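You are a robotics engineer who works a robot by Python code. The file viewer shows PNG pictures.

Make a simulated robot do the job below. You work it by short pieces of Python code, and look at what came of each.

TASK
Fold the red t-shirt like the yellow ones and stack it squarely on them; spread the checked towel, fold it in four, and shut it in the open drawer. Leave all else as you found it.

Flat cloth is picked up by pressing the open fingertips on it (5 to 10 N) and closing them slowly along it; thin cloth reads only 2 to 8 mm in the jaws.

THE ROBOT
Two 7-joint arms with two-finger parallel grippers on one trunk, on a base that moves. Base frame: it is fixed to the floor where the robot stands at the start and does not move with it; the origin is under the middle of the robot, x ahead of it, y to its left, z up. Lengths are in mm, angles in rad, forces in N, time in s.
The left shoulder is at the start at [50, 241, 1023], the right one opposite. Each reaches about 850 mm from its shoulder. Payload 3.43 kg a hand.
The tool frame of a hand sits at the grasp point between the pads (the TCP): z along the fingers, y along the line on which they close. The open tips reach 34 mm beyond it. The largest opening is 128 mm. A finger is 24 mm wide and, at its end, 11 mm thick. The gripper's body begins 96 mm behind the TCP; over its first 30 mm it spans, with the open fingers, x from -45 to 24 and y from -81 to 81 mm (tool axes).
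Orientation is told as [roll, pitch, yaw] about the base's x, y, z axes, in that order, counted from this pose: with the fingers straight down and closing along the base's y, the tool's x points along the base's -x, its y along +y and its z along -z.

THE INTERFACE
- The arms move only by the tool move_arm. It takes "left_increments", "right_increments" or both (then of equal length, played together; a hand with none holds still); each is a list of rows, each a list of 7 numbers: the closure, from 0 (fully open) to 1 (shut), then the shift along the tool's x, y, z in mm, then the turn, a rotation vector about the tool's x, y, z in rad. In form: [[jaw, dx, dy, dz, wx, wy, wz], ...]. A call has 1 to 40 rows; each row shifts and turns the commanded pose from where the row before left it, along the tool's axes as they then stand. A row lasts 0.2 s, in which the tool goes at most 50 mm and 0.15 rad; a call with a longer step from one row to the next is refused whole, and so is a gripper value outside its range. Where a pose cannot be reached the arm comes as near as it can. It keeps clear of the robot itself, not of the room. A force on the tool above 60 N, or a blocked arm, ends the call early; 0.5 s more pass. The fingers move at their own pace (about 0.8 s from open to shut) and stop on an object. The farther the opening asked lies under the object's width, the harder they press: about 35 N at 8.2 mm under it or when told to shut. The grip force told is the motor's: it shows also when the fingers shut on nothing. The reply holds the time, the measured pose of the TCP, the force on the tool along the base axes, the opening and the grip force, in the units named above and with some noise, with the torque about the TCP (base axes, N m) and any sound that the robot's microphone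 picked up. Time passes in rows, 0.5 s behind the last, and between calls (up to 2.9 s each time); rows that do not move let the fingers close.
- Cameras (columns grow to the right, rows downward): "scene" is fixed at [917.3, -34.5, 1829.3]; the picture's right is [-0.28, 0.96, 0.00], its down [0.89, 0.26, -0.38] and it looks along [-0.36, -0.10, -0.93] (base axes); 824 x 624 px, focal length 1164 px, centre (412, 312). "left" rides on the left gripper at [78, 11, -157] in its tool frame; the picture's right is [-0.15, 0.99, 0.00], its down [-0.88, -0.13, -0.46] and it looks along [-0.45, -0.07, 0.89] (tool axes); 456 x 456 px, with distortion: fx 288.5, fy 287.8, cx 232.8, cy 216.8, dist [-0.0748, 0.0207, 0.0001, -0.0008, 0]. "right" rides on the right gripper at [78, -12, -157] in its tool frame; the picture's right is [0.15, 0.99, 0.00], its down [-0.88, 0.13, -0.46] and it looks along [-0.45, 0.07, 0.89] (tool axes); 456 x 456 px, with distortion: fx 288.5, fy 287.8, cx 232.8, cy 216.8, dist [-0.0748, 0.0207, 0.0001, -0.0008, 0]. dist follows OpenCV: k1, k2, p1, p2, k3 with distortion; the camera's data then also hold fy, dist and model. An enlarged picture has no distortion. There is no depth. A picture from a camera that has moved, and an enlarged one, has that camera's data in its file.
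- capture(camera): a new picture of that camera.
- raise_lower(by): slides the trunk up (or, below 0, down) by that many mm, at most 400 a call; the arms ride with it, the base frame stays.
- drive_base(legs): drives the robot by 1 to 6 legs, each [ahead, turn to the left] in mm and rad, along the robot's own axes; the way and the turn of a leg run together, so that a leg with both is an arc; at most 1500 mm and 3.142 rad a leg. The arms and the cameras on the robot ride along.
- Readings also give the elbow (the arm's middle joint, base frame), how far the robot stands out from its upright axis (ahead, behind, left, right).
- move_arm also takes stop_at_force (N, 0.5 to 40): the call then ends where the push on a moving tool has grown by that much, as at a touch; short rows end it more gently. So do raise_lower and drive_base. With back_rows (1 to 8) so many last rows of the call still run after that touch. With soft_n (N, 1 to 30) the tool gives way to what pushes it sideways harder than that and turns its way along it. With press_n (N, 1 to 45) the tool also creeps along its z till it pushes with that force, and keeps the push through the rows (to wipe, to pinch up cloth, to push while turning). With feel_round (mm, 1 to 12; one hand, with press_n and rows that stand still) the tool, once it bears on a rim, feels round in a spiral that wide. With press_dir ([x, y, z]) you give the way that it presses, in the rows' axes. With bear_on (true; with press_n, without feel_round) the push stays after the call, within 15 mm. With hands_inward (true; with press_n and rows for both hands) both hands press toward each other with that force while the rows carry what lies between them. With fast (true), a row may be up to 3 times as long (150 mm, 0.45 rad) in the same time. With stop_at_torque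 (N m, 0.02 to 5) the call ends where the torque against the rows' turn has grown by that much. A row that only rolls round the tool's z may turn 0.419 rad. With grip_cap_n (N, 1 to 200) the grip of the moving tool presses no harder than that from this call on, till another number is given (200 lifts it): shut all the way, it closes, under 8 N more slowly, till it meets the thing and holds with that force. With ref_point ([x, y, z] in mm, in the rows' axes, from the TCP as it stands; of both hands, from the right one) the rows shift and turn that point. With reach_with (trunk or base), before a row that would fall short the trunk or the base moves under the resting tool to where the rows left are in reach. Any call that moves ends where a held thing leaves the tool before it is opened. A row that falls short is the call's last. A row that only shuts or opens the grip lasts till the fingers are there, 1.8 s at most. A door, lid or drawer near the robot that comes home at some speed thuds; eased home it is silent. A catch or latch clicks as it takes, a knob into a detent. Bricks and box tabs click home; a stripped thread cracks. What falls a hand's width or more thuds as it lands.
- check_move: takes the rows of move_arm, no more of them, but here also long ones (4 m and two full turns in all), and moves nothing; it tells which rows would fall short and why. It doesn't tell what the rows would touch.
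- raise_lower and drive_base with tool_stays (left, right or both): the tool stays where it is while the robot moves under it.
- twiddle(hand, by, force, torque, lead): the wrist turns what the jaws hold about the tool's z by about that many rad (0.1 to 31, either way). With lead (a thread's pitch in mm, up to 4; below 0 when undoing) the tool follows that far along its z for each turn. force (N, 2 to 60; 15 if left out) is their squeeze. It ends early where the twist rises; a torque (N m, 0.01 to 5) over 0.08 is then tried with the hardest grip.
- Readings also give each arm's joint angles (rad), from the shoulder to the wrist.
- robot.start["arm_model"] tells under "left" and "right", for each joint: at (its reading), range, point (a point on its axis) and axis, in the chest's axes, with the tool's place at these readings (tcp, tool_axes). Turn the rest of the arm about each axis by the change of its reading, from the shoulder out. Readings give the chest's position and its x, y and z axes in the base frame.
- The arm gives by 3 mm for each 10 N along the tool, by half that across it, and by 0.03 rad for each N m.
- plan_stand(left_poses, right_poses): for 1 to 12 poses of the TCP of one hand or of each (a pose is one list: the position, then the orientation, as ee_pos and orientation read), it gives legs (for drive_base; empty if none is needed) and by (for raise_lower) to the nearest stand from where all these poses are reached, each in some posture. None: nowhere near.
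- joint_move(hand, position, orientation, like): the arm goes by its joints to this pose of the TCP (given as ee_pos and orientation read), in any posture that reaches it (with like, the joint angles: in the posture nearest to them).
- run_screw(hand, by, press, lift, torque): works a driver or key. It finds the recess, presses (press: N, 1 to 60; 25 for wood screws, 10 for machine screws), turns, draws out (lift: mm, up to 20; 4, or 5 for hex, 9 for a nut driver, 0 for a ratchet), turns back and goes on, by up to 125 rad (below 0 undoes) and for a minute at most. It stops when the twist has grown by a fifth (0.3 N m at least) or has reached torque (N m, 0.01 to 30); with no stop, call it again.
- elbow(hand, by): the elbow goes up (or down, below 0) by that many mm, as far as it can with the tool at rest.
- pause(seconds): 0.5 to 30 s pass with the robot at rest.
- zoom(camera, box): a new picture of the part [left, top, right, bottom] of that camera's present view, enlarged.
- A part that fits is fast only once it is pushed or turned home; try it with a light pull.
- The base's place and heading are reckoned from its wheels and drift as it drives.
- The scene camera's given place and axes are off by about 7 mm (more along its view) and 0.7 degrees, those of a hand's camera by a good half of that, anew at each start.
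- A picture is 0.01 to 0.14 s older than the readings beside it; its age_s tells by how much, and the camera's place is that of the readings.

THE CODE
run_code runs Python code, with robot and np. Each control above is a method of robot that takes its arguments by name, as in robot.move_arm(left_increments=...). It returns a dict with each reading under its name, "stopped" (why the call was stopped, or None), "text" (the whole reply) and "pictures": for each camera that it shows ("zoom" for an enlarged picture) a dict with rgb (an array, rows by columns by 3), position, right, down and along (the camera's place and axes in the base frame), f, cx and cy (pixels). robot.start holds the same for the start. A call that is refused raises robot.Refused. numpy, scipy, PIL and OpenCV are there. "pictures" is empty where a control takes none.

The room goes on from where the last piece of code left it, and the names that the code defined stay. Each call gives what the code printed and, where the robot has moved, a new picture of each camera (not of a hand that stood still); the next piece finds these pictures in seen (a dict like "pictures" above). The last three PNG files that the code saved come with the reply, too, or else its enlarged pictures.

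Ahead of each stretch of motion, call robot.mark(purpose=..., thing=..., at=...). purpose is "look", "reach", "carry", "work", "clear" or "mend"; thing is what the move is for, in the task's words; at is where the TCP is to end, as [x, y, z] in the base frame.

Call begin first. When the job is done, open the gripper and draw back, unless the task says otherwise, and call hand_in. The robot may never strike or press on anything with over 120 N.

Request:
begin()

```text
The code runs in /workdir/runs/start0.
t: 0.0
left_ee_pos: [474.6, 52.9, 946.6]
left_orientation: [0.0, 0.0, 0.002]
left_wrist_force: [0.0, 0.0, 0.0]
left_wrist_torque: [0.0, 0.0, 0.0]
left_gripper_width: 127.9
left_gripper_force: 0.0
left_joint angles: [1.852, 0.293, -1.457, 1.407, -1.33, 1.801, -1.983]
left_elbow: [340.0, 312.0, 1109.0]
right_ee_pos: [467.7, -391.1, 946.7]
right_orientation: [0.002, -0.002, -0.003]
right_wrist_force: [0.0, 0.0, 0.0]
right_wrist_torque: [0.0, 0.0, 0.0]
right_gripper_width: 127.9
right_gripper_force: 0.1
right_joint angles: [2.15, 1.051, -1.874, 1.511, -1.3, 1.791, -2.69]
right_elbow: [196.0, -501.0, 1112.0]
trunk travel left (down, up): [-194.0, 207.0]
robot x, y, heading: [-0.3, -0.5, 0.002]
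stands out: [520.0, 280.0, 380.0, 560.0]
chest position: [0.0, -0.0, 1022.9]
chest axes: [[1.0, 0.0, 0.0], [0.0, 1.0, 0.0], [0.0, 0.0, 1.0]]
at 0 s; pictures: scene, right, left
```

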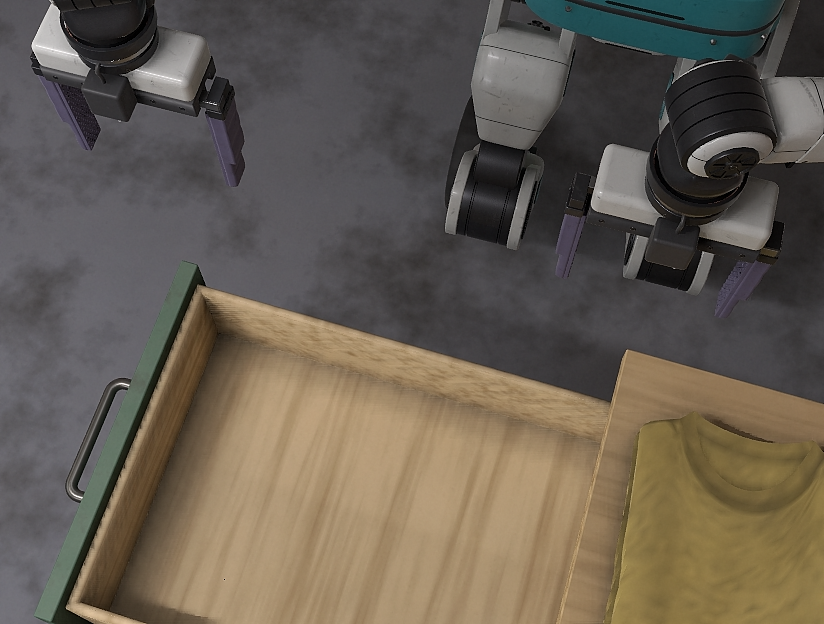

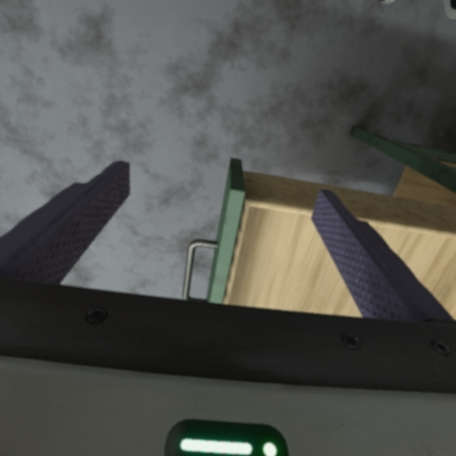

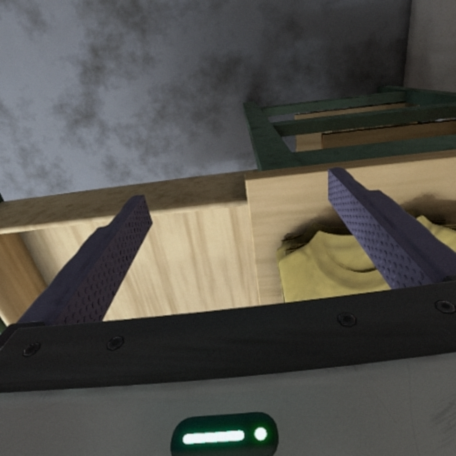

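```python
import json
s=robot.start
for k,v in s.items():
    if k=='pictures':
        for c,p in v.items():
            print(c,{kk:(vv if kk!='rgb' else vv.shape) for kk,vv in p.items()})
    else: print(k,v)
print([m for m in dir(robot) if not m.startswith('_')])
```

```text
stopped None
text t: 0.0
left_ee_pos: [474.6, 52.9, 946.6]
left_orientation: [0.0, 0.0, 0.002]
left_wrist_force: [0.0, 0.0, 0.0]
left_wrist_torque: [0.0, 0.0, 0.0]
left_gripper_width: 127.9
left_gripper_force: 0.0
left_joint angles: [1.852, 0.293, -1.457, 1.407, -1.33, 1.801, -1.983]
left_elbow: [340.0, 312.0, 1109.0]
right_ee_pos: [467.7, -391.1, 946.7]
right_orientation: [0.002, -0.002, -0.003]
right_wrist_force: [0.0, 0.0, 0.0]
right_wrist_torque: [0.0, 0.0, 0.0]
right_gripper_width: 127.9
right_gripper_force: 0.1
right_joint angles: [2.15, 1.051, -1.874, 1.511, -1.3, 1.791, -2.69]
right_elbow: [196.0, -501.0, 1112.0]
trunk travel left (down, up): [-194.0, 207.0]
robot x, y, heading: [-0.3, -0.5, 0.002]
stands out: [520.0, 280.0, 380.0, 560.0]
chest position: [0.0, -0.0, 1022.9]
chest axes: [[1.0, 0.0, 0.0], [0.0, 1.0, 0.0], [0.0, 0.0, 1.0]]
t 0.0
left_ee_pos [474.6, 52.9, 946.6]
left_orientation [0.0, 0.0, 0.002]
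left_wrist_force [0.0, 0.0, 0.0]
left_wrist_torque [0.0, 0.0, 0.0]
left_gripper_width 127.9
left_gripper_force 0.0
left_joint angles [1.852, 0.293, -1.457, 1.407, -1.33, 1.801, -1.983]
left_elbow [340.0, 312.0, 1109.0]
right_ee_pos [467.7, -391.1, 946.7]
right_orientation [0.002, -0.002, -0.003]
right_wrist_force [0.0, 0.0, 0.0]
right_wrist_torque [0.0, 0.0, 0.0]
right_gripper_width 127.9
right_gripper_force 0.1
right_joint angles [2.15, 1.051, -1.874, 1.511, -1.3, 1.791, -2.69]
right_elbow [196.0, -501.0, 1112.0]
trunk travel left (down, up) [-194.0, 207.0]
robot x, y, heading [-0.3, -0.5, 0.002]
stands out [520.0, 280.0, 380.0, 560.0]
chest position [0.0, -0.0, 1022.9]
chest axes [[1.0, 0.0, 0.0], [0.0, 1.0, 0.0], [0.0, 0.0, 1.0]]
scene {'position': array([ 917.3,  -34.5, 1829.3]), 'right': array([-0.2768,  0.9609,  0.    ]), 'down': array([ 0.8907,  0.2565, -0.3753]), 'along': array([-0.3607, -0.1039, -0.9269]), 'f': 1164.4, 'cx': 412.0, 'cy': 312.0, 'age_s': 0.109, 'rgb': (624, 824, 3)}
right {'position': array([ 389.4, -403.2, 1104.2]), 'right': array([-0.1433,  0.9896,  0.0012]), 'down': array([0.8801, 0.127 , 0.4575]), 'along': array([ 0.4526,  0.0667, -0.8892]), 'f': 288.5, 'cx': 232.8, 'cy': 216.8, 'fy': 287.8, 'dist': array([-0.0748,  0.0207,  0.0001, -0.0008,  0.    ]), 'model': 'radial', 'age_s': 0.098, 'rgb': (456, 456, 3)}
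left {'position': array([ 397. ,   64. , 1103.9]), 'right': array([1.453e-01, 9.894e-01, 2.000e-04]), 'down': array([ 0.8807, -0.1294,  0.4556]), 'along': array([ 0.4508, -0.0659, -0.8902]), 'f': 288.5, 'cx': 232.8, 'cy': 216.8, 'fy': 287.8, 'dist': array([-0.0748,  0.0207,  0.0001, -0.0008,  0.    ]), 'model': 'radial', 'age_s': 0.108, 'rgb': (456, 456, 3)}
arm_model {'left': {'at': [1.85267, 0.29269, -1.4577, 1.40708, -1.33046, 1.80205, -1.98234], 'range': [[-1.15192, 2.96706], [-0.40143, 2.56563], [-2.56563, 2.56563], [0.03491, 2.51327], [-2.86234, 2.86234], [-2.00713, 2.00713], [-3.00197, 3.00197]], 'point': [[50.0, 176.7, 0.0], [50.0, 241.1, 0.0], [135.5, 268.0, 24.8], [340.0, 311.6, 86.3], [394.8, 234.8, 112.9], [474.5, 52.9, 159.6], [474.5, 52.9, 104.6]], 'axis': [[0.0, -1.0, 0.0], [-0.2781, 0.0, 0.9606], [-0.9197, -0.2885, -0.2663], [0.3076, -0.108, -0.9454], [-0.3906, 0.8917, -0.229], [0.9159, 0.4013, 0.0004], [-0.0003, -0.0003, 1.0]], 'slides': [False, False, False, False, False, False, False], 'tcp': [474.6, 52.9, -76.4], 'tool_axes': [[-1.0, -0.0014, -0.0003], [-0.0014, 1.0, 0.0003], [0.0003, 0.0003, -1.0]]}, 'right': {'at': [2.15077, 1.04982, -1.87379, 1.5118, -1.30027, 1.78984, -2.69008], 'range': [[-1.15192, 2.96706], [-0.40143, 2.56563], [-2.56563, 2.56563], [0.03491, 2.51327], [-2.86234, 2.86234], [-2.00713, 2.00713], [-3.00197, 3.00197]], 'point': [[50.0, -176.8, 0.0], [50.0, -241.2, 0.0], [88.7, -321.8, 25.4], [196.2, -500.5, 88.6], [287.9, -477.8, 114.9], [467.2, -391.5, 159.8], [467.3, -391.4, 104.8]], 'axis': [[0.0, -1.0, 0.0], [0.548, 0.0, -0.8365], [0.4163, -0.8674, 0.2727], [-0.3066, 0.1485, 0.9402], [0.879, 0.423, 0.2198], [-0.4338, 0.901, 0.0005], [0.002, 0.0016, -1.0]], 'slides': [False, False, False, False, False, False, False], 'tcp': [467.7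, -391.1, -76.2], 'tool_axes': [[-1.0, 0.0029, -0.002], [0.0029, 1.0, 0.0016], [0.002, 0.0016, -1.0]]}}
['Refused', 'start']
at 0 s; pictures: none, as the robot has not moved
```

```python
import cv2
from PIL import Image, ImageDraw
from scipy.spatial.transform import Rotation as Rot
np.set_printoptions(precision=1,suppress=True,linewidth=160)
def ray(p,u,v):
    if 'dist' in p and p.get('dist') is not None and np.any(np.array(p['dist'])!=0):
        K=np.array([[p['f'],0,p['cx']],[0,p.get('fy',p['f']),p['cy']],[0,0,1]])
        x,y=cv2.undistortPoints(np.array([[[u,v]]],float),K,np.array(p['dist'],float))[0,0]
    else:
        x=(u-p['cx'])/p['f'];y=(v-p['cy'])/p.get('fy',p['f'])
    d=x*np.array(p['right'])+y*np.array(p['down'])+np.array(p['along'])
    return np.array(p['position'],float),d/np.linalg.norm(d)
def onz(p,u,v,z):
    o,d=ray(p,u,v);return o+d*(z-o[2])/d[2]
def tri(*obs):
    A=np.zeros((3,3));b=np.zeros(3);rs=[ray(*o) for o in obs]
    for o,d in rs:
        M=np.eye(3)-np.outer(d,d);A+=M;b+=M@o
    X=np.linalg.solve(A,b)
    return X,[round(float(np.linalg.norm(np.cross(X-o,d))),1) for o,d in rs]
def proj(p,X):
    X=np.atleast_2d(np.array(X,float))-np.array(p['position'])
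    z=X@np.array(p['along']);x=X@np.array(p['right'])/z;y=X@np.array(p['down'])/z
    if 'dist' in p and p['dist'] is not None:
        k1,k2,p1,p2,k3=p['dist'];r2=x*x+y*y;g=1+k1*r2+k2*r2*r2
        x,y=x*g+2*p1*x*y+p2*(r2+2*x*x),y*g+p1*(r2+2*y*y)+2*p2*x*y
    return np.c_[p['cx']+p['f']*x,p['cy']+p.get('fy',p['f'])*y],z
P0=robot.start['pictures']
def up(p,name,k=2):
    Image.fromarray(p['rgb']).resize((p['rgb'].shape[1]*k,p['rgb'].shape[0]*k),Image.LANCZOS).save(name)
print('table corner',tri((P0['scene'],628,350),(P0['left'],246,172)))
print('drawer front top corner',tri((P0['scene'],184,261),(P0['right'],231,158)))
print('shirt corner',tri((P0['scene'],640,428),(P0['left'],279,262)))
up(P0['left'],'l.png');up(P0['right'],'r.png')
```

```text
table corner (array([497.8,  60.1, 799.6]), [3.9, 3.9])
drawer front top corner (array([ 496.9, -395.4,  728.9]), [6.3, 6.3])
shirt corner (array([586.2,  81.7, 850.7]), [4.8, 4.8])
at 0 s; pictures: l.png, r.png
```

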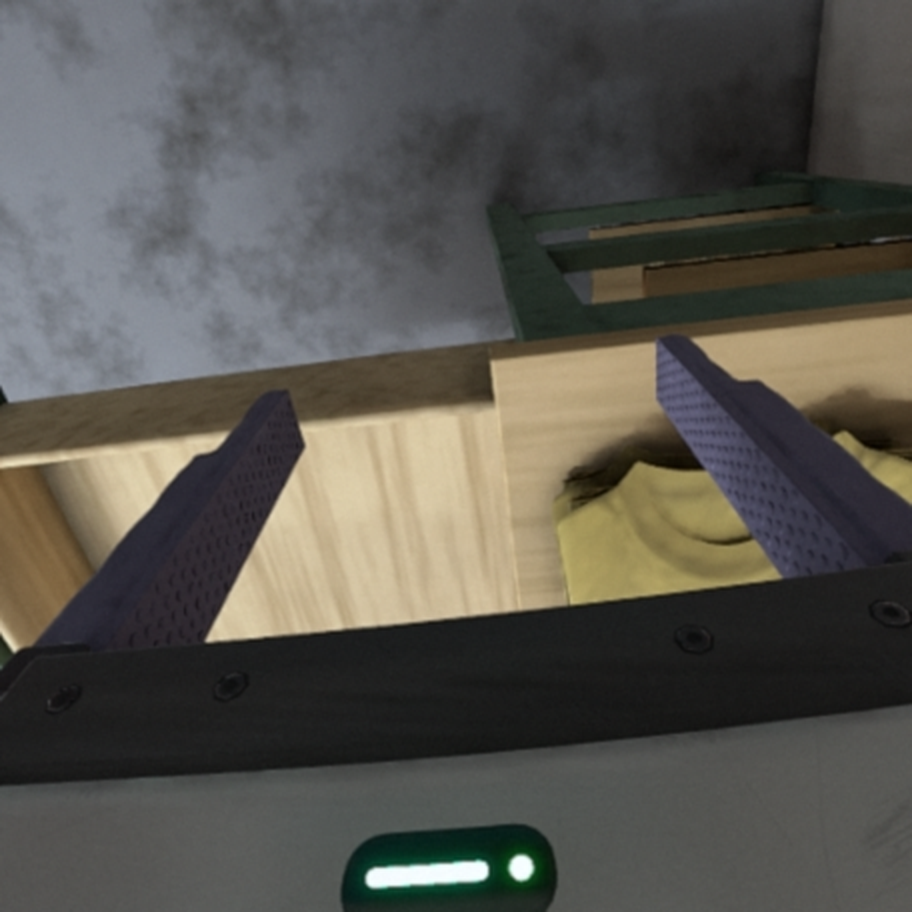

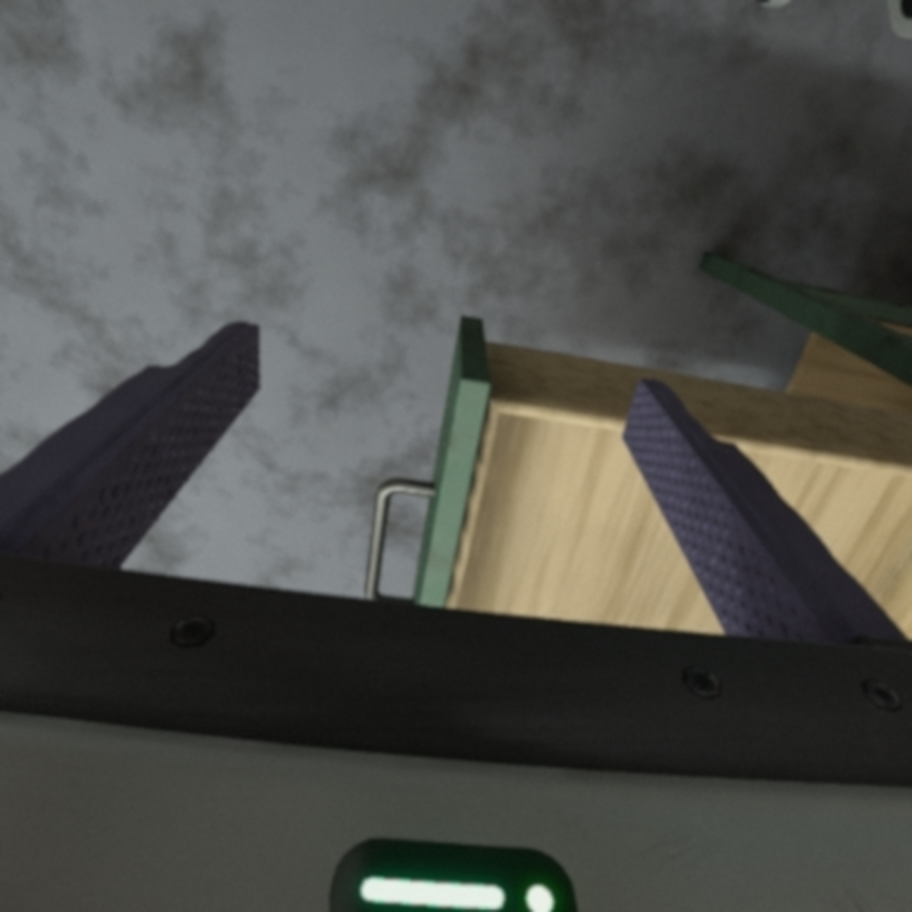

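```python
L=P0['left'];S=P0['scene'];Rr=P0['right']
print('wall foot',onz(L,410,2,0),onz(L,404,86,0))
print('leg feet',onz(L,244,103,0),onz(L,381,86,0), onz(Rr,351,129,0))
for uv in [(628,350),(824,403),(556,624)]: print('top',onz(S,*uv,800))
for uv in [(640,428),(607,624),(693,411),(815,443)]: print('shirt',onz(S,*uv,845))
for uv in [(184,261),(197,264),(36,615),(200,287),(68,606),(610,402)]: print('drawer',onz(S,*uv,735))
z=robot.zoom(camera='scene',box=[560,330,824,624])
```

```text
wall foot [263.2 665.8   0. ] [520.9 669.7   0. ]
leg feet [504.2  89.6   0. ] [510.9 585.    0. ] [516.7  69.    0. ]
top [497.6  56.2 800. ]
top [498.5 241.2 800. ]
top [760.8  49.3 800. ]
shirt [584.4  77.6 845. ]
shirt [756.  86. 845.]
shirt [556.2 119.3 845. ]
shirt [555.4 227.1 845. ]
drawer [ 502. -399.  735.]
drawer [ 501.5 -385.   735. ]
drawer [ 875.1 -405.6  735. ]
drawer [ 525.  -373.2  735. ]
drawer [ 859.4 -380.5  735. ]
drawer [529.3  56.3 735. ]
at 0 s; pictures: 002_zoom.png
```

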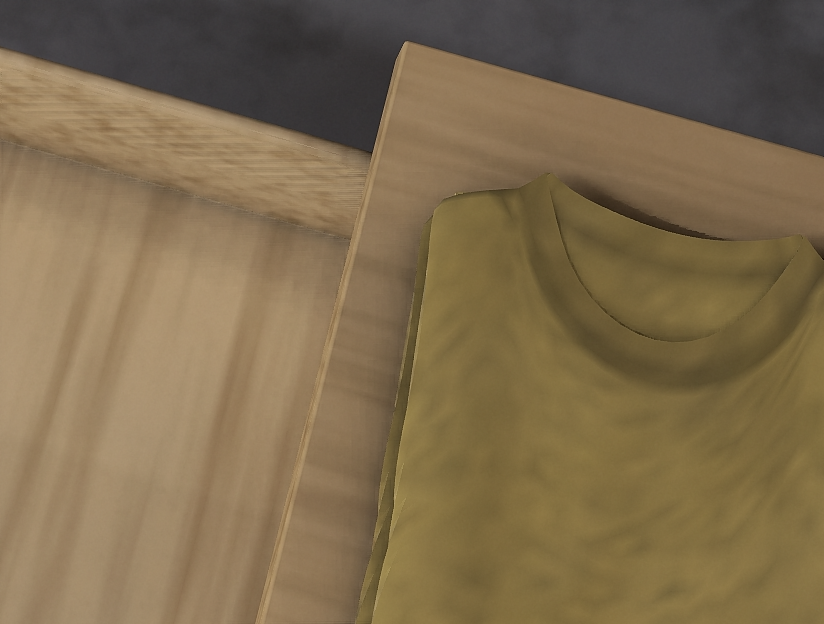

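```python
R0=np.diag([-1.,1,-1])
def RM(rpy): return Rot.from_euler('xyz',rpy).as_matrix()@R0
def RPY(R): return Rot.from_matrix(R@R0).as_euler('xyz')
last=dict(robot.start)
jaw={'left':0.0,'right':0.0}
def upd(r):
    global last
    for k,v in r.items():
        if k!='pictures': last[k]=v
    return r
def pose(h): return np.array(last[h+'_ee_pos'],float),RM(last[h+'_orientation'])
def rows_from(poses,start,jaws):
    p,R=start;rows=[]
    for (q,Q),j in zip(poses,jaws):
        d=R.T@(q-p);w=Rot.from_matrix(R.T@Q).as_rotvec()
        rows.append([float(j),*map(float,d),*map(float,w)]);p,R=q,Q
    return rows
from scipy.interpolate import PchipInterpolator, CubicSpline
def dense(start,wps,smooth=True,n=400):
    # wps: list of (pos,R,jaw); start (pos,R,jaw). returns function of s in [0,1]
    P=np.array([start[0]]+[np.array(w[0],float) for w in wps]);Rs=[start[1]]+[w[1] for w in wps];J=[start[2]]+[w[2] for w in wps]
    return P,Rs,J
def plan(paths,vmax=42,wmax=0.13,nmin=2,ease=True,knots=None):
    # paths: {hand:[(pos,R,jaw),...]} equal numbers of waypoints; pchip through the waypoints
    data={h:dense((*pose(h),jaw[h]),w) for h,w in paths.items()}
    m=len(next(iter(paths.values())))
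    seg=np.zeros(m)
    for h,(P,Rs,J) in data.items():
        for i in range(m):
            a=np.linalg.norm(Rot.from_matrix(Rs[i].T@Rs[i+1]).as_rotvec())
            seg[i]=max(seg[i],np.linalg.norm(P[i+1]-P[i])/vmax,a/wmax,0.05)
    T=np.r_[0,np.cumsum(seg)]
    fs={h:(PchipInterpolator(T,d[0]) if m>1 else (lambda t,P=d[0]:P[0]+(P[1]-P[0])*t/T[-1])) for h,d in data.items()}
    n=max(nmin,int(np.ceil(T[-1])))
    while True:
        u=np.arange(1,n+1)/n
        if ease and n>=4:
            v=np.ones(n);v[0]=v[-1]=0.45
            if n>=7: v[0]=v[-1]=0.3;v[1]=v[-2]=0.7
            u=np.cumsum(v)/v.sum()
        out={};ok=True
        for h,(P,Rs,J) in data.items():
            ps=[];js=[]
            for t in u*T[-1]:
                i=min(m-1,max(0,np.searchsorted(T,t-1e-9)-1));s=min(1,(t-T[i])/seg[i])
                Q=Rs[i]@Rot.from_rotvec(s*Rot.from_matrix(Rs[i].T@Rs[i+1]).as_rotvec()).as_matrix()
                ps.append((np.array(fs[h](t),float),Q));js.append(min(1,max(0,J[i]+(J[i+1]-J[i])*s)))
            rows=rows_from(ps,pose(h),js);out[h]=rows
            A=np.array(rows)
            if np.linalg.norm(A[:,1:4],axis=1).max()>min(49.5,vmax*1.15) or np.linalg.norm(A[:,4:],axis=1).max()>min(0.149,wmax*1.12): ok=False
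        if ok: return out
        n+=1
def show(r,hands=('left','right')):
    print('t',r.get('t'),'stopped:',r.get('stopped'))
    for h in hands:
        print(' ',h,r.get(h+'_ee_pos'),r.get(h+'_orientation'),'F',r.get(h+'_wrist_force'),'w',r.get(h+'_gripper_width'),'g',r.get(h+'_gripper_force'),'elb',r.get(h+'_elbow'))
    known=('t:','left_','right_','trunk travel','robot x','stands out','chest')
    ex=[l for l in r.get('text','').split('\n') if not l.startswith(known)]
    if ex: print('  ',' | '.join(ex))
def run(rows,**kw):
    n=len(next(iter(rows.values())));r=None
    for i in range(0,n,40):
        r=upd(robot.move_arm(**{h+'_increments':v[i:i+40] for h,v in rows.items()},**kw))
        if r['stopped']: break
    for h,v in rows.items(): jaw[h]=v[-1][0]
    show(r,tuple(rows));return r
def chk(rows):
    n=len(next(iter(rows.values())))
    r=robot.check_move(**{h+'_increments':v[:40] for h,v in rows.items()});print(n,'rows:',r['text']);return r
D=np.pi/180
rows=plan({'left':[([540,200,1230],RM([0,-38*D,0]),0)],'right':[([520,-350,1150],RM([0,-45*D,0]),0)]})
chk(rows)
```

```text
9 rows: every row is in reach
at 0 s; pictures: scene
```

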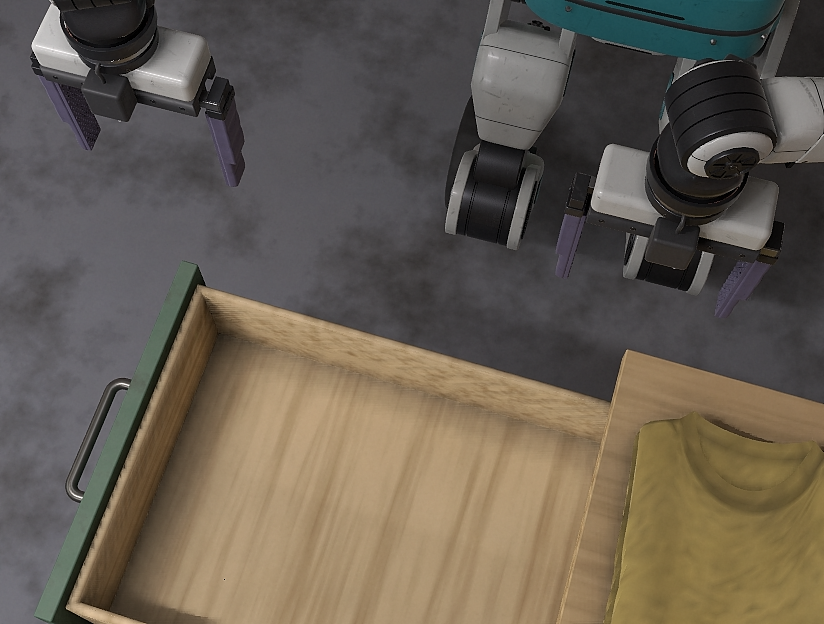

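```python
robot.mark(purpose='look',thing='red t-shirt and checked towel',at=[540,200,1230])
r=run(rows)
V1=r['pictures'];print(V1.keys())
up(V1['left'],'l.png');up(V1['right'],'r.png')
```

```text
t 2.4 stopped: None
  left [539.5, 200.2, 1230.3] [-0.005, -0.665, -0.002] F [-0.9, -0.8, -1.3] w 127.9 g 0.1 elb [246.0, 378.0, 1222.0]
  right [519.9, -349.9, 1150.4] [-0.003, -0.785, 0.005] F [1.0, 0.3, 0.7] w 127.9 g 0.0 elb [161.0, -505.0, 1145.0]
   left joints allow a turn about the tool's z of: [0.524, -5.411] | right joints allow a turn about the tool's z of: [5.411, -0.349]
dict_keys([])
Traceback (most recent call last):
  File "code5", line 5, in <module>
    up(V1['left'],'l.png');up(V1['right'],'r.png')
       ~~^^^^^^^^
KeyError: 'left'
at 2 s; pictures: scene, right, left
```

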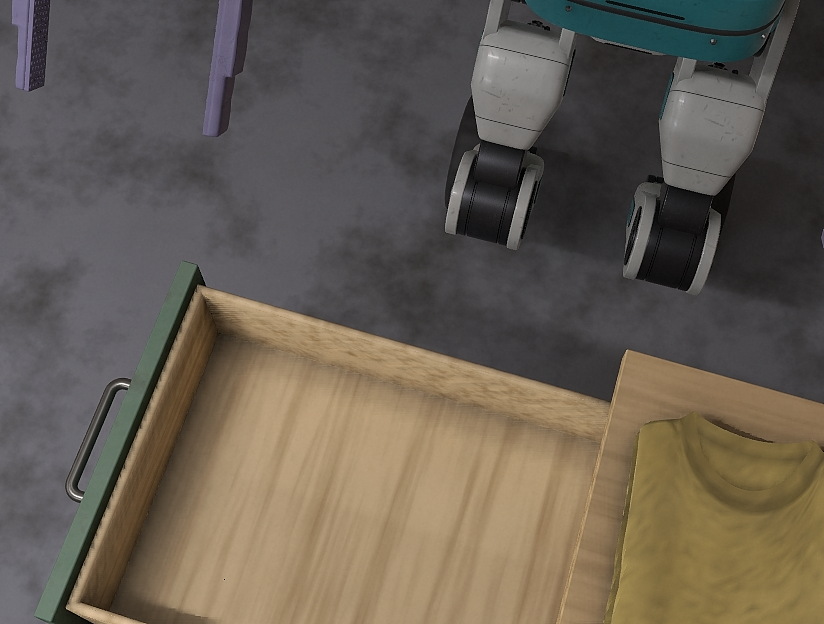

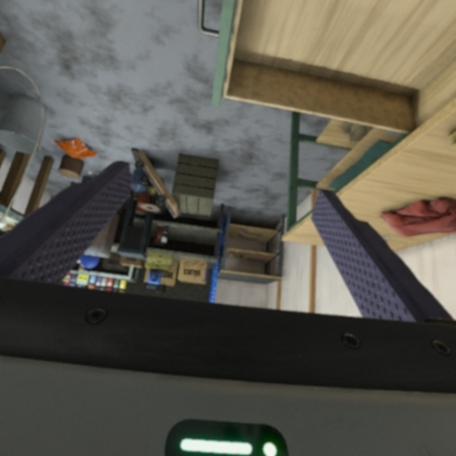

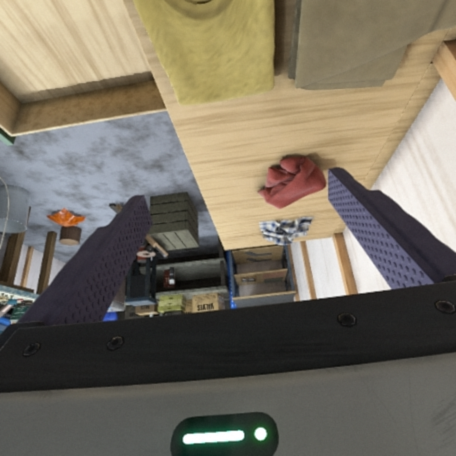

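```python
V1=dict(seen)
def rot180(p,name,k=2):
    Image.fromarray(p['rgb'][::-1,::-1]).resize((p['rgb'].shape[1]*k,p['rgb'].shape[0]*k),Image.LANCZOS).save(name)
up(V1['left'],'l.png');up(V1['right'],'r.png')
Z1=robot.zoom(camera='left',box=[210,130,370,290])['pictures']['zoom']
Image.fromarray(Z1['rgb']).save('z.png')
L=V1['left'];Rr=V1['right']
print('far corner',tri((L,224,249),(Rr,282,240)))
for n,uv in dict(fc=(224,249),fe=(330,236),e1=(167,110),e2=(130,20),red=(293,185),redl=(259,190),redr=(326,185),redn=(295,155),redf=(283,208),tw=(285,228),twl=(259,225),twr=(312,220),twf=(285,245),w1=(442,80),w2=(375,185)).items(): print(n,onz(L,*uv,800))
for n,uv in dict(y1=(179,101),y2=(273,88),y3=(274,0),y4=(135,0),g1=(296,88),g2=(385,84),g3=(299,0)).items(): print(n,onz(L,*uv,835))
```

```text
far corner (array([1854. ,   29.5,  806.5]), [3.9, 3.9])
fc [1861.2   29.2  800. ]
fe [1864.7  601.8  800. ]
e1 [848.9  48.8 800. ]
e2 [643.3  52.2 800. ]
red [1268.7  362.2  800. ]
redl [1271.8  242.4  800. ]
redr [1300.1  483.2  800. ]
redn [1093.   356.5  800. ]
redf [1444.   333.6  800. ]
tw [1665.9  351.5  800. ]
twl [1588.8  230.3  800. ]
twr [1609.8  472.4  800. ]
twf [1921.   362.9  800. ]
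w1 [877.  681.1 800. ]
w2 [1349.2  675.6  800. ]
y1 [798.3  91.6 835. ]
y2 [803.2 285.1 835. ]
y3 [634.4 286.8 835. ]
y4 [599.2  82.4 835. ]
g1 [811.8 332.4 835. ]
g2 [833.5 522.4 835. ]
g3 [640.2 325.4 835. ]
at 2 s; pictures: l.png, r.png, z.png
```

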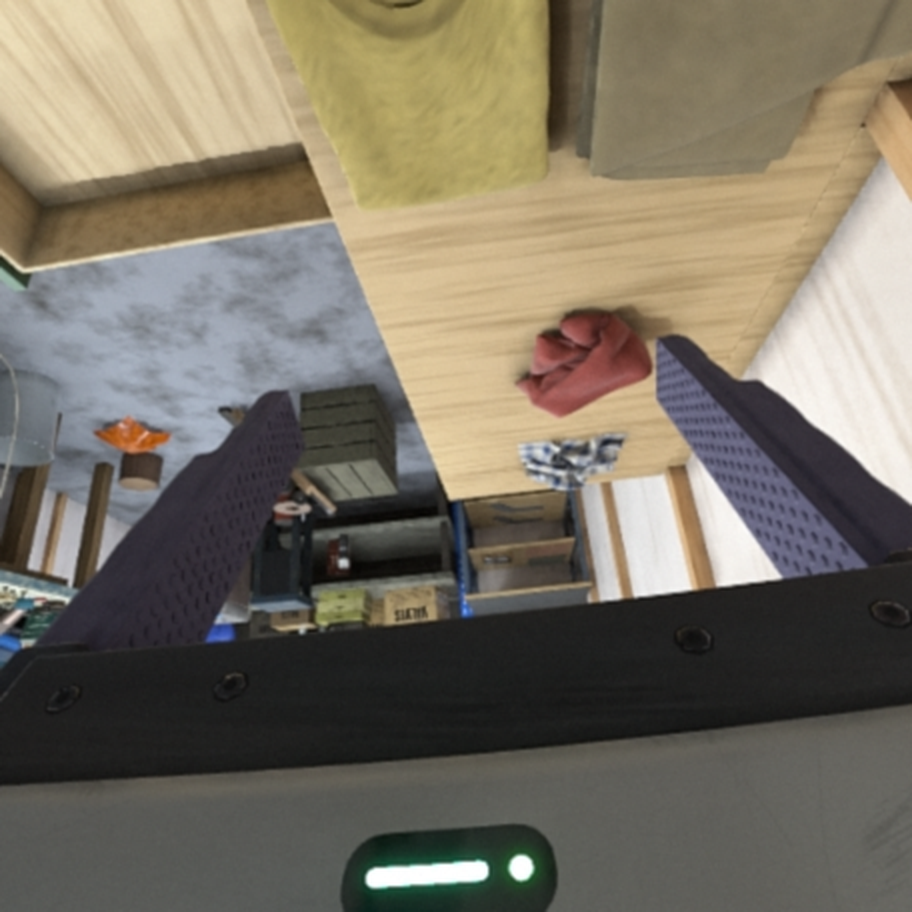

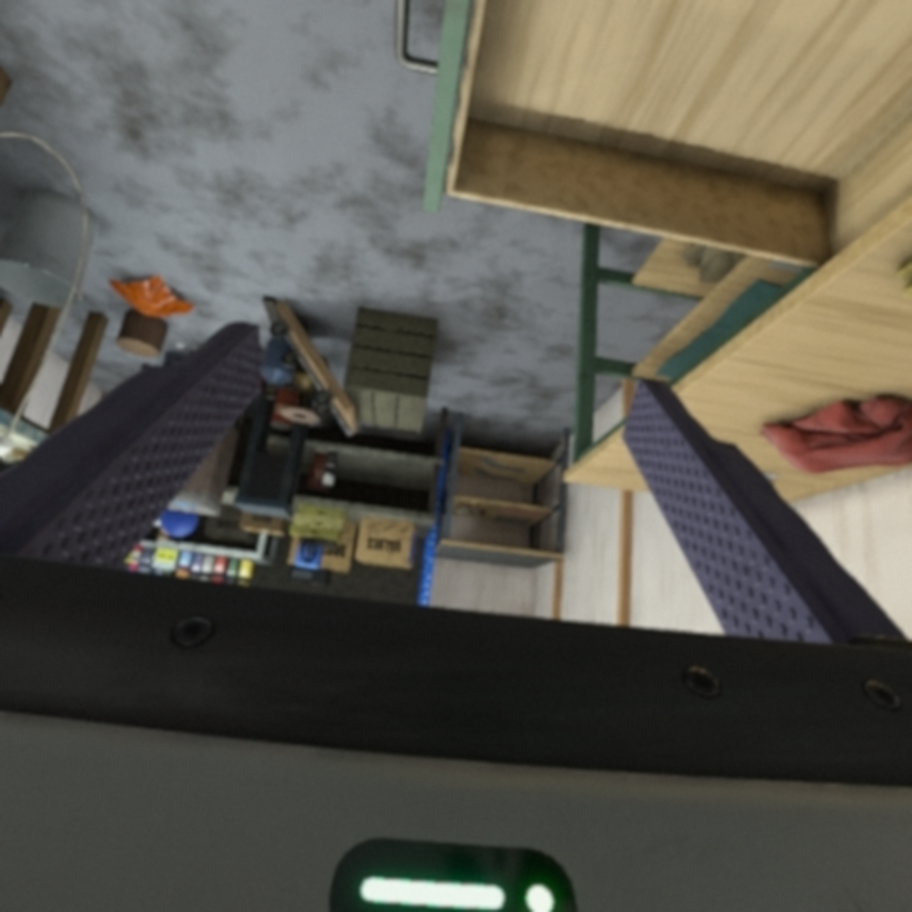

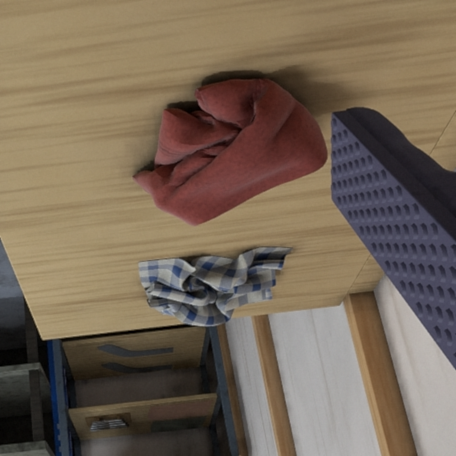

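```python
def ortho(p,z,xr,yr,res=2.0):
    # top view: picture's right = +x, up = +y
    xs=np.arange(xr[0],xr[1],res);ys=np.arange(yr[1],yr[0],-res)
    X,Y=np.meshgrid(xs,ys);uv,d=proj(p,np.c_[X.ravel(),Y.ravel(),np.full(X.size,z)])
    Q=np.c_[X.ravel(),Y.ravel(),np.full(X.size,z)]-np.array(p['position']);Q/=np.linalg.norm(Q,axis=1)[:,None]
    uv[Q@np.array(p['along'])<0.55]=-100
    m=uv.reshape(*X.shape,2).astype(np.float32)
    return cv2.remap(p['rgb'],m[...,0],m[...,1],cv2.INTER_CUBIC)
def grid(im,xr,yr,res,step=100,col=(0,255,255)):
    I=Image.fromarray(im).convert('RGBA');O=Image.new('RGBA',I.size,(0,0,0,0));d=ImageDraw.Draw(O)
    for x in range(int(np.ceil(xr[0]/step))*step,int(xr[1]),step):
        u=(x-xr[0])/res;d.line([u,0,u,I.size[1]],fill=(*col,70));d.text((u+2,2),str(x),fill=(*col,255))
    for y in range(int(np.ceil(yr[0]/step))*step,int(yr[1]),step):
        v=(yr[1]-y)/res;d.line([0,v,I.size[0],v],fill=(*col,70));d.text((2,v+2),str(y),fill=(*col,255))
    return Image.alpha_composite(I,O).convert('RGB')
xr=(-200,3500);yr=(-2400,800)
grid(ortho(V1['right'],0,xr,yr,4),xr,yr,4,500).save('floor.png')
grid(ortho(P0['right'],0,xr,yr,4),xr,yr,4,500).save('floor0.png')
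for uv in [(445,230),(520,248),(625,275),(700,293)]: print('wheel',onz(S,*uv,80))
print(robot.plan_stand(left_poses=[[1100,350,850,0,0,np.pi/2]],right_poses=[[1500,350,850,0,0,np.pi/2]])['text'])
Z=robot.zoom(camera='left',box=[110,0,340,130])['pictures']['zoom'];Image.fromarray(Z['rgb']).save('z.png');ZY1=Z
```

```text
wheel [  79.5 -218.5   80. ]
wheel [ 77.  -90.2  80. ]
wheel [76.8 87.3 80. ]
wheel [ 74.4 211.7  80. ]
legs: [[0.0, -0.124], [1209.3, 0.0], [0.0, 1.695]]
by: 0.0
at 2 s; pictures: scene, floor.png, floor0.png, z.png
```

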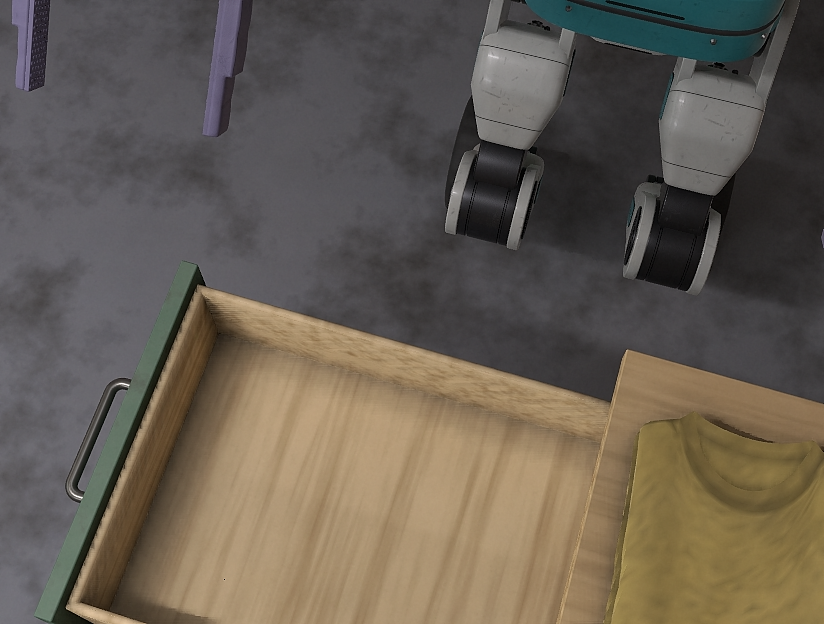

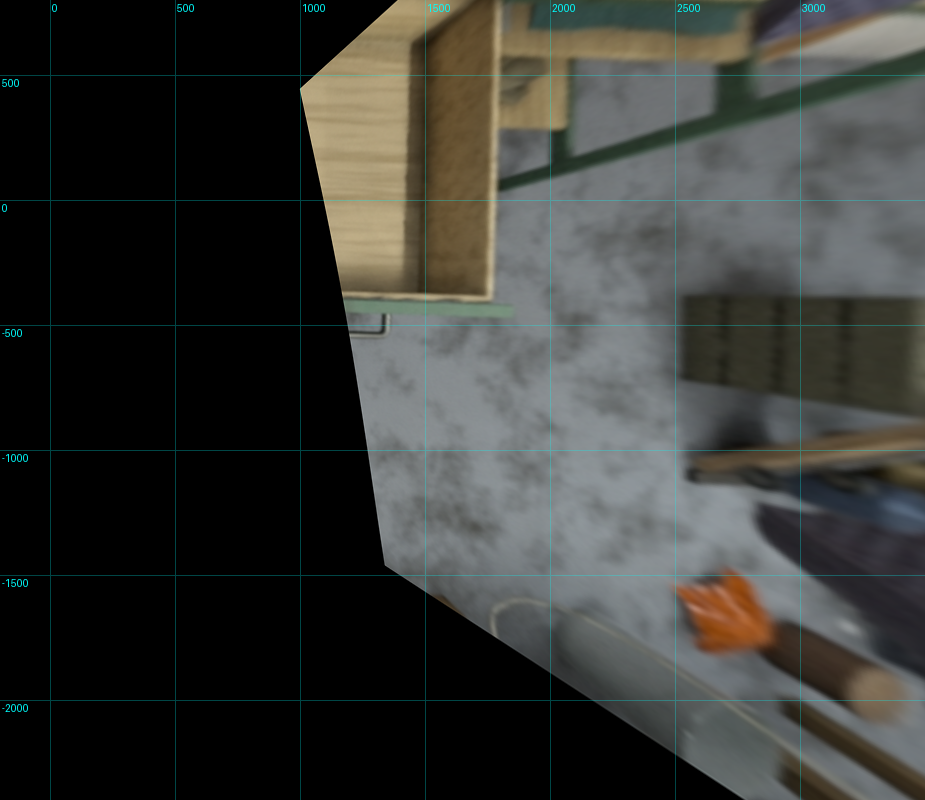

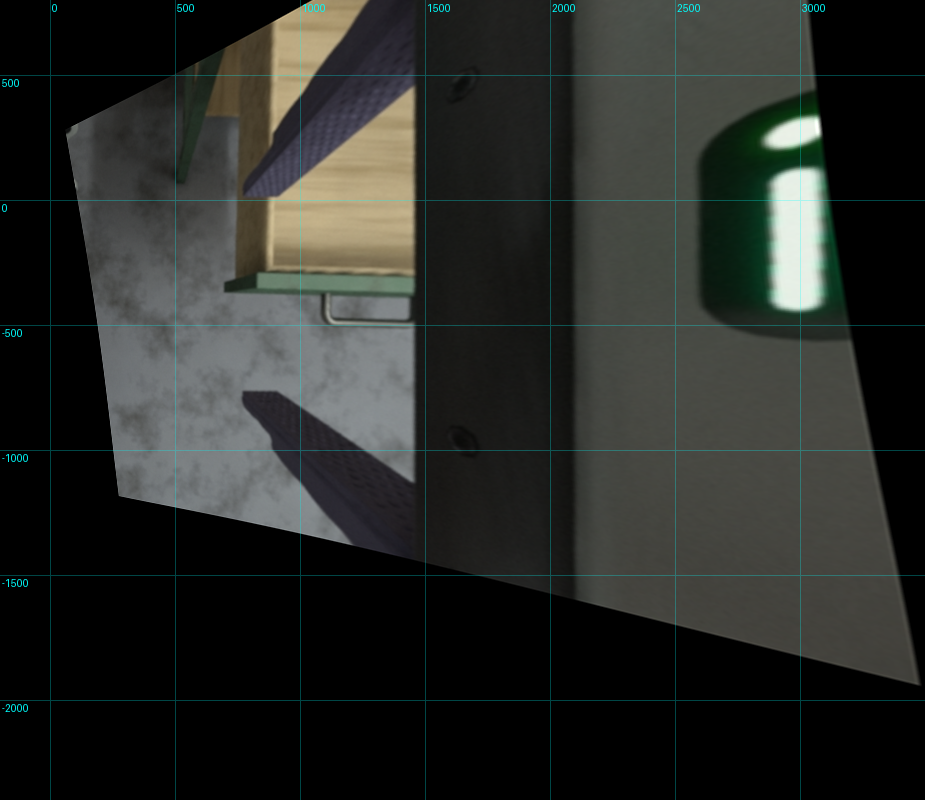

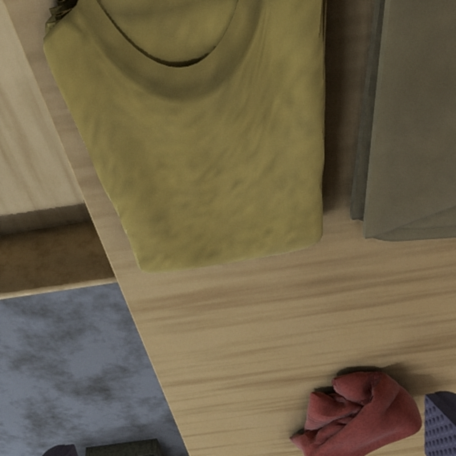

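```python
Z=robot.zoom(camera='scene',box=[430,0,824,300])['pictures']['zoom'];Image.fromarray(Z['rgb']).save('z.png');Zs=Z
S1=V1['scene']
for z in (400,500,600,700,800): print(z,onz(S1,586,24,z),onz(S1,713,42,z),onz(S1,650,52,z))
Z=robot.zoom(camera='right',box=[270,80,420,260])['pictures']['zoom'];Image.fromarray(Z['rgb'][::-1,::-1]).save('z2.png')
```

```text
400 [-149.2  -75.2  400. ] [-169.8  110.2  400. ] [-127.3   25.2  400. ]
500 [-74.6 -72.4 500. ] [-93.7 100.1 500. ] [-54.2  21.  500. ]
600 [  0.  -69.5 600. ] [-17.7  89.9 600. ] [ 18.9  16.9 600. ]
700 [ 74.6 -66.7 700. ] [ 58.4  79.8 700. ] [ 92.   12.7 700. ]
800 [149.3 -63.8 800. ] [134.4  69.7 800. ] [165.1   8.5 800. ]
at 2 s; pictures: z.png, z2.png
```

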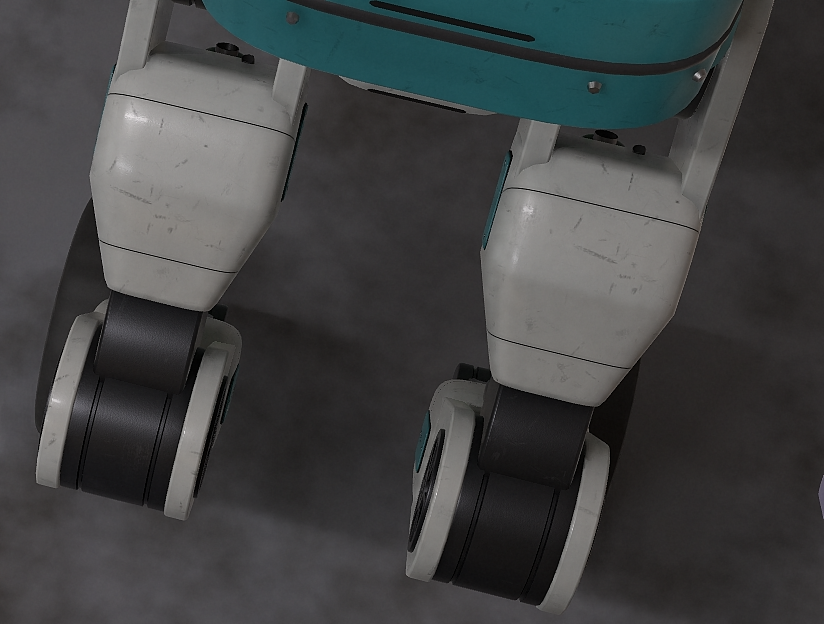

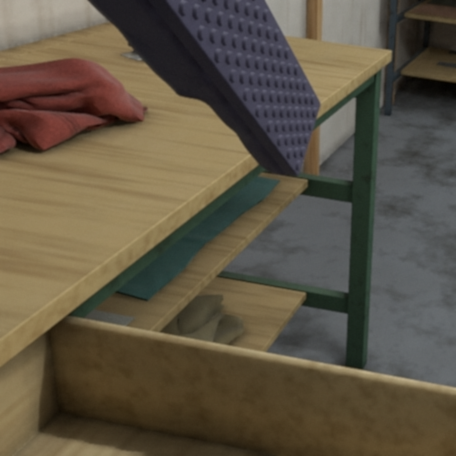

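```python
Rr0=P0['right']
for a in [(450,234),(515,248),(628,277),(695,293)]:
    for b in [(386,1),(452,16)]:
        print(a,b,tri((S1,*a),(Rr0,*b)))
# shelf corners: right view (z2 rotated) 
def unrot(u,v): return 455-u,455-v
for n,uv in dict(up=(308,181),low=(306,293),leg=(357,367),top=(391,51)).items():
    o,d=ray(Z,*unrot(*uv));print(n,o+d*(1820-o[0])/d[0])
L0=P0['left']
for n,uv in dict(low=(295,115),up=(322,133)).items():
    o,d=ray(L0,*uv);print(n,[o+d*(x-o[0])/d[0] for x in (540,560)])
```

```text
(450, 234) (386, 1) (array([ 253.6, -159.7,  489.9]), [25.0, 25.0])
(450, 234) (452, 16) (array([ 314.3, -141.9,  656.2]), [41.6, 41.6])
(515, 248) (386, 1) (array([195.8, -86.4, 336.5]), [6.3, 6.3])
(515, 248) (452, 16) (array([275.8, -72.9, 555.2]), [29.3, 29.3])
(628, 277) (386, 1) (array([72. , 81.1, -2.9]), [34.0, 34.0])
(628, 277) (452, 16) (array([196.7,  76.1, 338.4]), [5.8, 5.8])
(695, 293) (386, 1) (array([ -14. ,  205.5, -236.4]), [67.1, 67.1])
(695, 293) (452, 16) (array([139.9, 184.2, 185.2]), [12.4, 12.4])
up [1820.   200.3  478.1]
low [1820.   200.2  170.8]
leg [1820.    61.4  -25.8]
top [1820.    17.9  819.4]
low [array([540. , 232.5, 201.5]), array([560. , 256.1,  75.3])]
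up [array([540. , 235. , 483.9]), array([560. , 258.9, 397.2])]
at 2 s; pictures: none, as the robot has not moved
```

```python
robot.mark(purpose='reach',thing='red t-shirt',at=[200,-540,1230])
r=upd(robot.drive_base(legs=[[0,-np.pi/2]]));show(r);print(r['robot x, y, heading'],r['stands out'])
```

```text
t 6.7 stopped: None
  left [210.7, -536.2, 1230.0] [-0.003, -0.665, -1.551] F [-1.5, 1.5, -0.1] w 127.9 g 0.1 elb [382.0, -239.0, 1222.0]
  right [-339.0, -526.9, 1150.0] [-0.003, -0.785, -1.553] F [0.2, -1.4, 1.3] w 127.9 g 0.0 elb [-501.0, -172.0, 1145.0]
[-2.8, -0.3, -1.549] [570.0, 280.0, 440.0, 570.0]
at 7 s; pictures: scene, right, left
```

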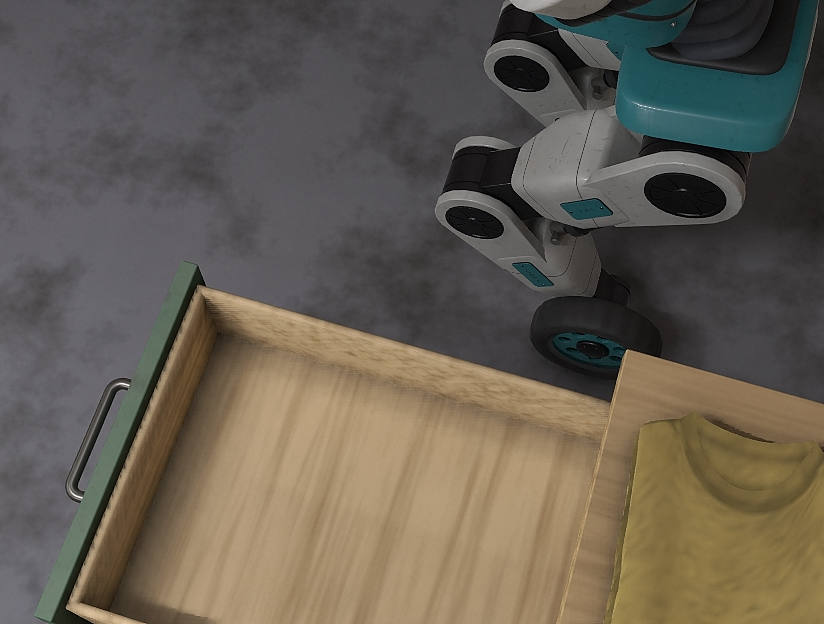

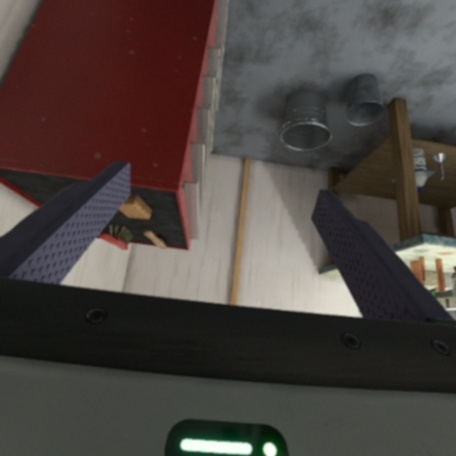

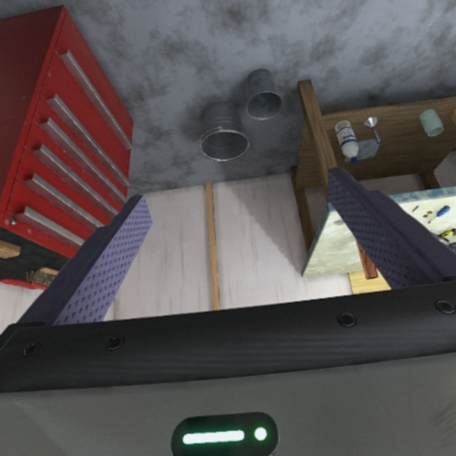

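```python
V2=dict(seen);L=V2['left'];Rr=V2['right']
print('chest top near corner',tri((L,5,226),(Rr,180,190)))
print('chest foot',onz(L,65,6,0),onz(L,133,120,0))
print('bench leg',tri((L,305,81),(Rr,398,98)),'bucket',onz(L,260,70,0),onz(L,220,102,0))
print('bench top',tri((L,329,203),(Rr,422,236)))
up(L,'l.png');up(Rr,'r.png')
```

```text
chest top near corner (array([ -431.6, -1002.7,   954.5]), [5.3, 5.3])
chest foot [-412.7 -962.3    0. ] [ -399.  -1628.4     0. ]
bench leg (array([  647.2, -1593. ,   -75.7]), [4.1, 4.1]) bucket [  374.6 -1412.1     0. ] [  138.4 -1590.4     0. ]
bench top (array([  534.6, -1396.9,   829.6]), [7.3, 7.3])
at 7 s; pictures: l.png, r.png
```

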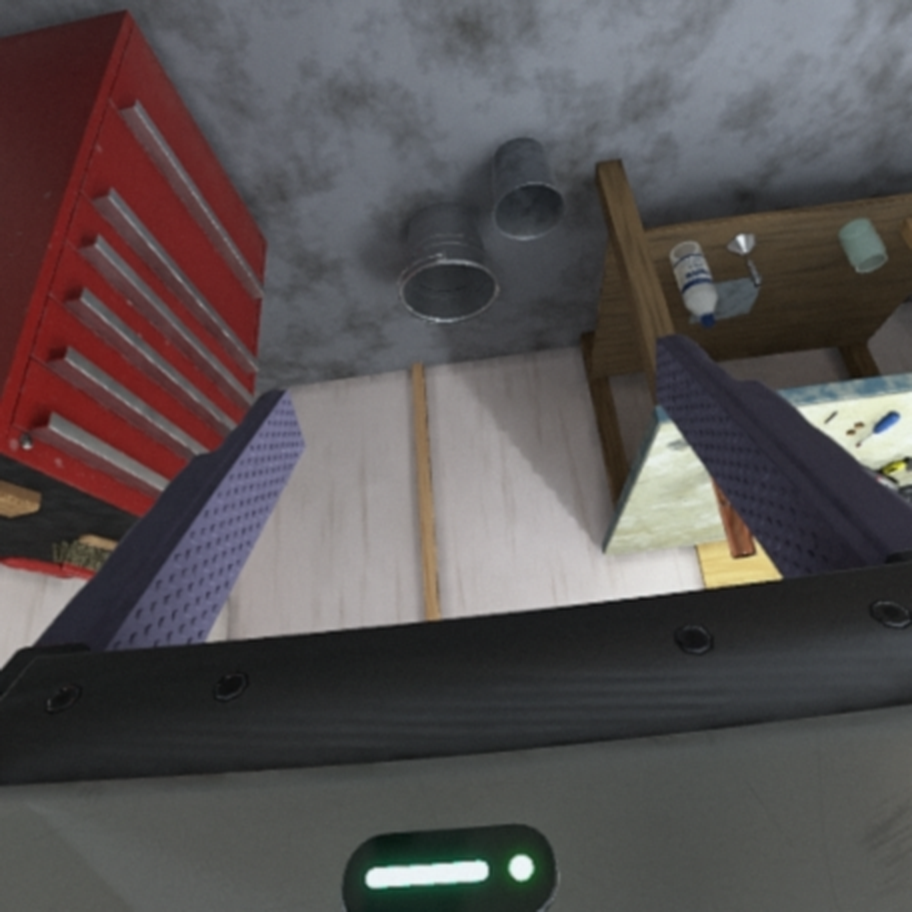

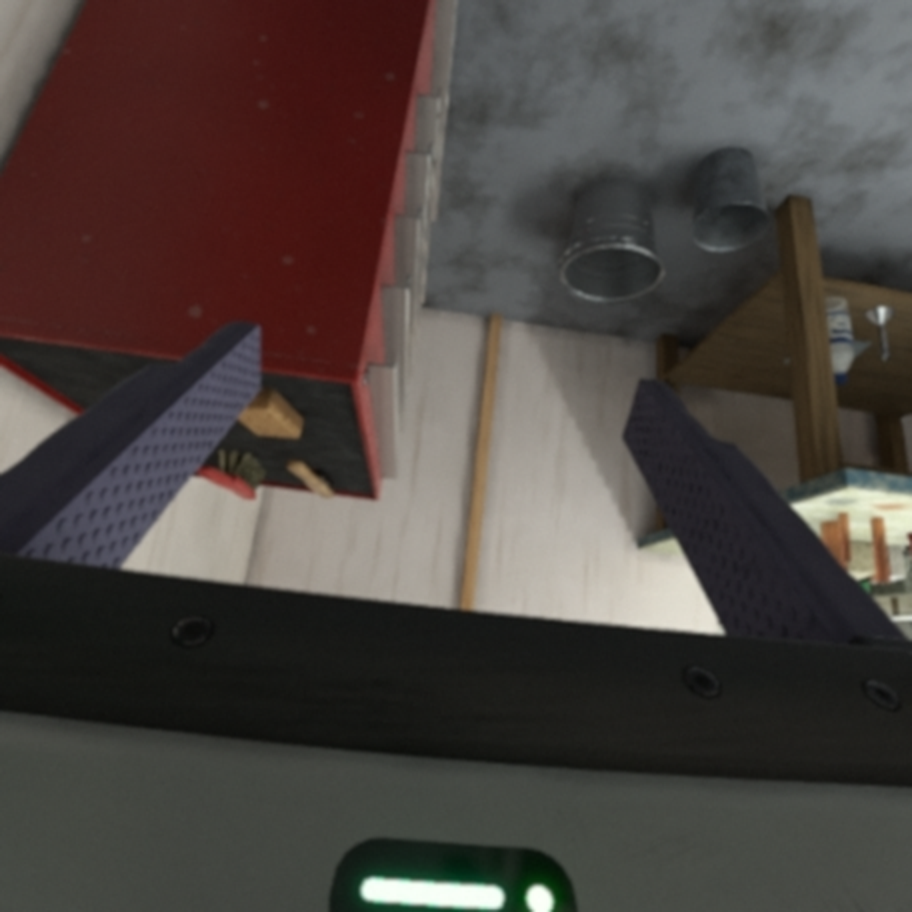

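```python
robot.mark(purpose='reach',thing='red t-shirt',at=[1010,150,1230])
r=upd(robot.drive_base(legs=[[310,0],[775,1.549],[310,0],[628,np.pi/2]]));show(r);print(r['robot x, y, heading'],r['stands out'])
```

```text
t 18.1 stopped: None
  left [1079.1, 126.3, 1230.5] [-0.005, -0.665, 1.506] F [0.9, -1.0, -1.2] w 127.9 g 0.1 elb [884.0, -155.0, 1222.1]
  right [1626.2, 70.7, 1150.1] [-0.003, -0.785, 1.505] F [-0.8, 1.1, -0.8] w 127.9 g 0.0 elb [1758.0, -296.0, 1145.0]
   cut short: leg 2, 4
[1246.4, -428.3, 1.505] [570.0, 280.0, 440.0, 570.0]
at 18 s; pictures: scene, right, left
```

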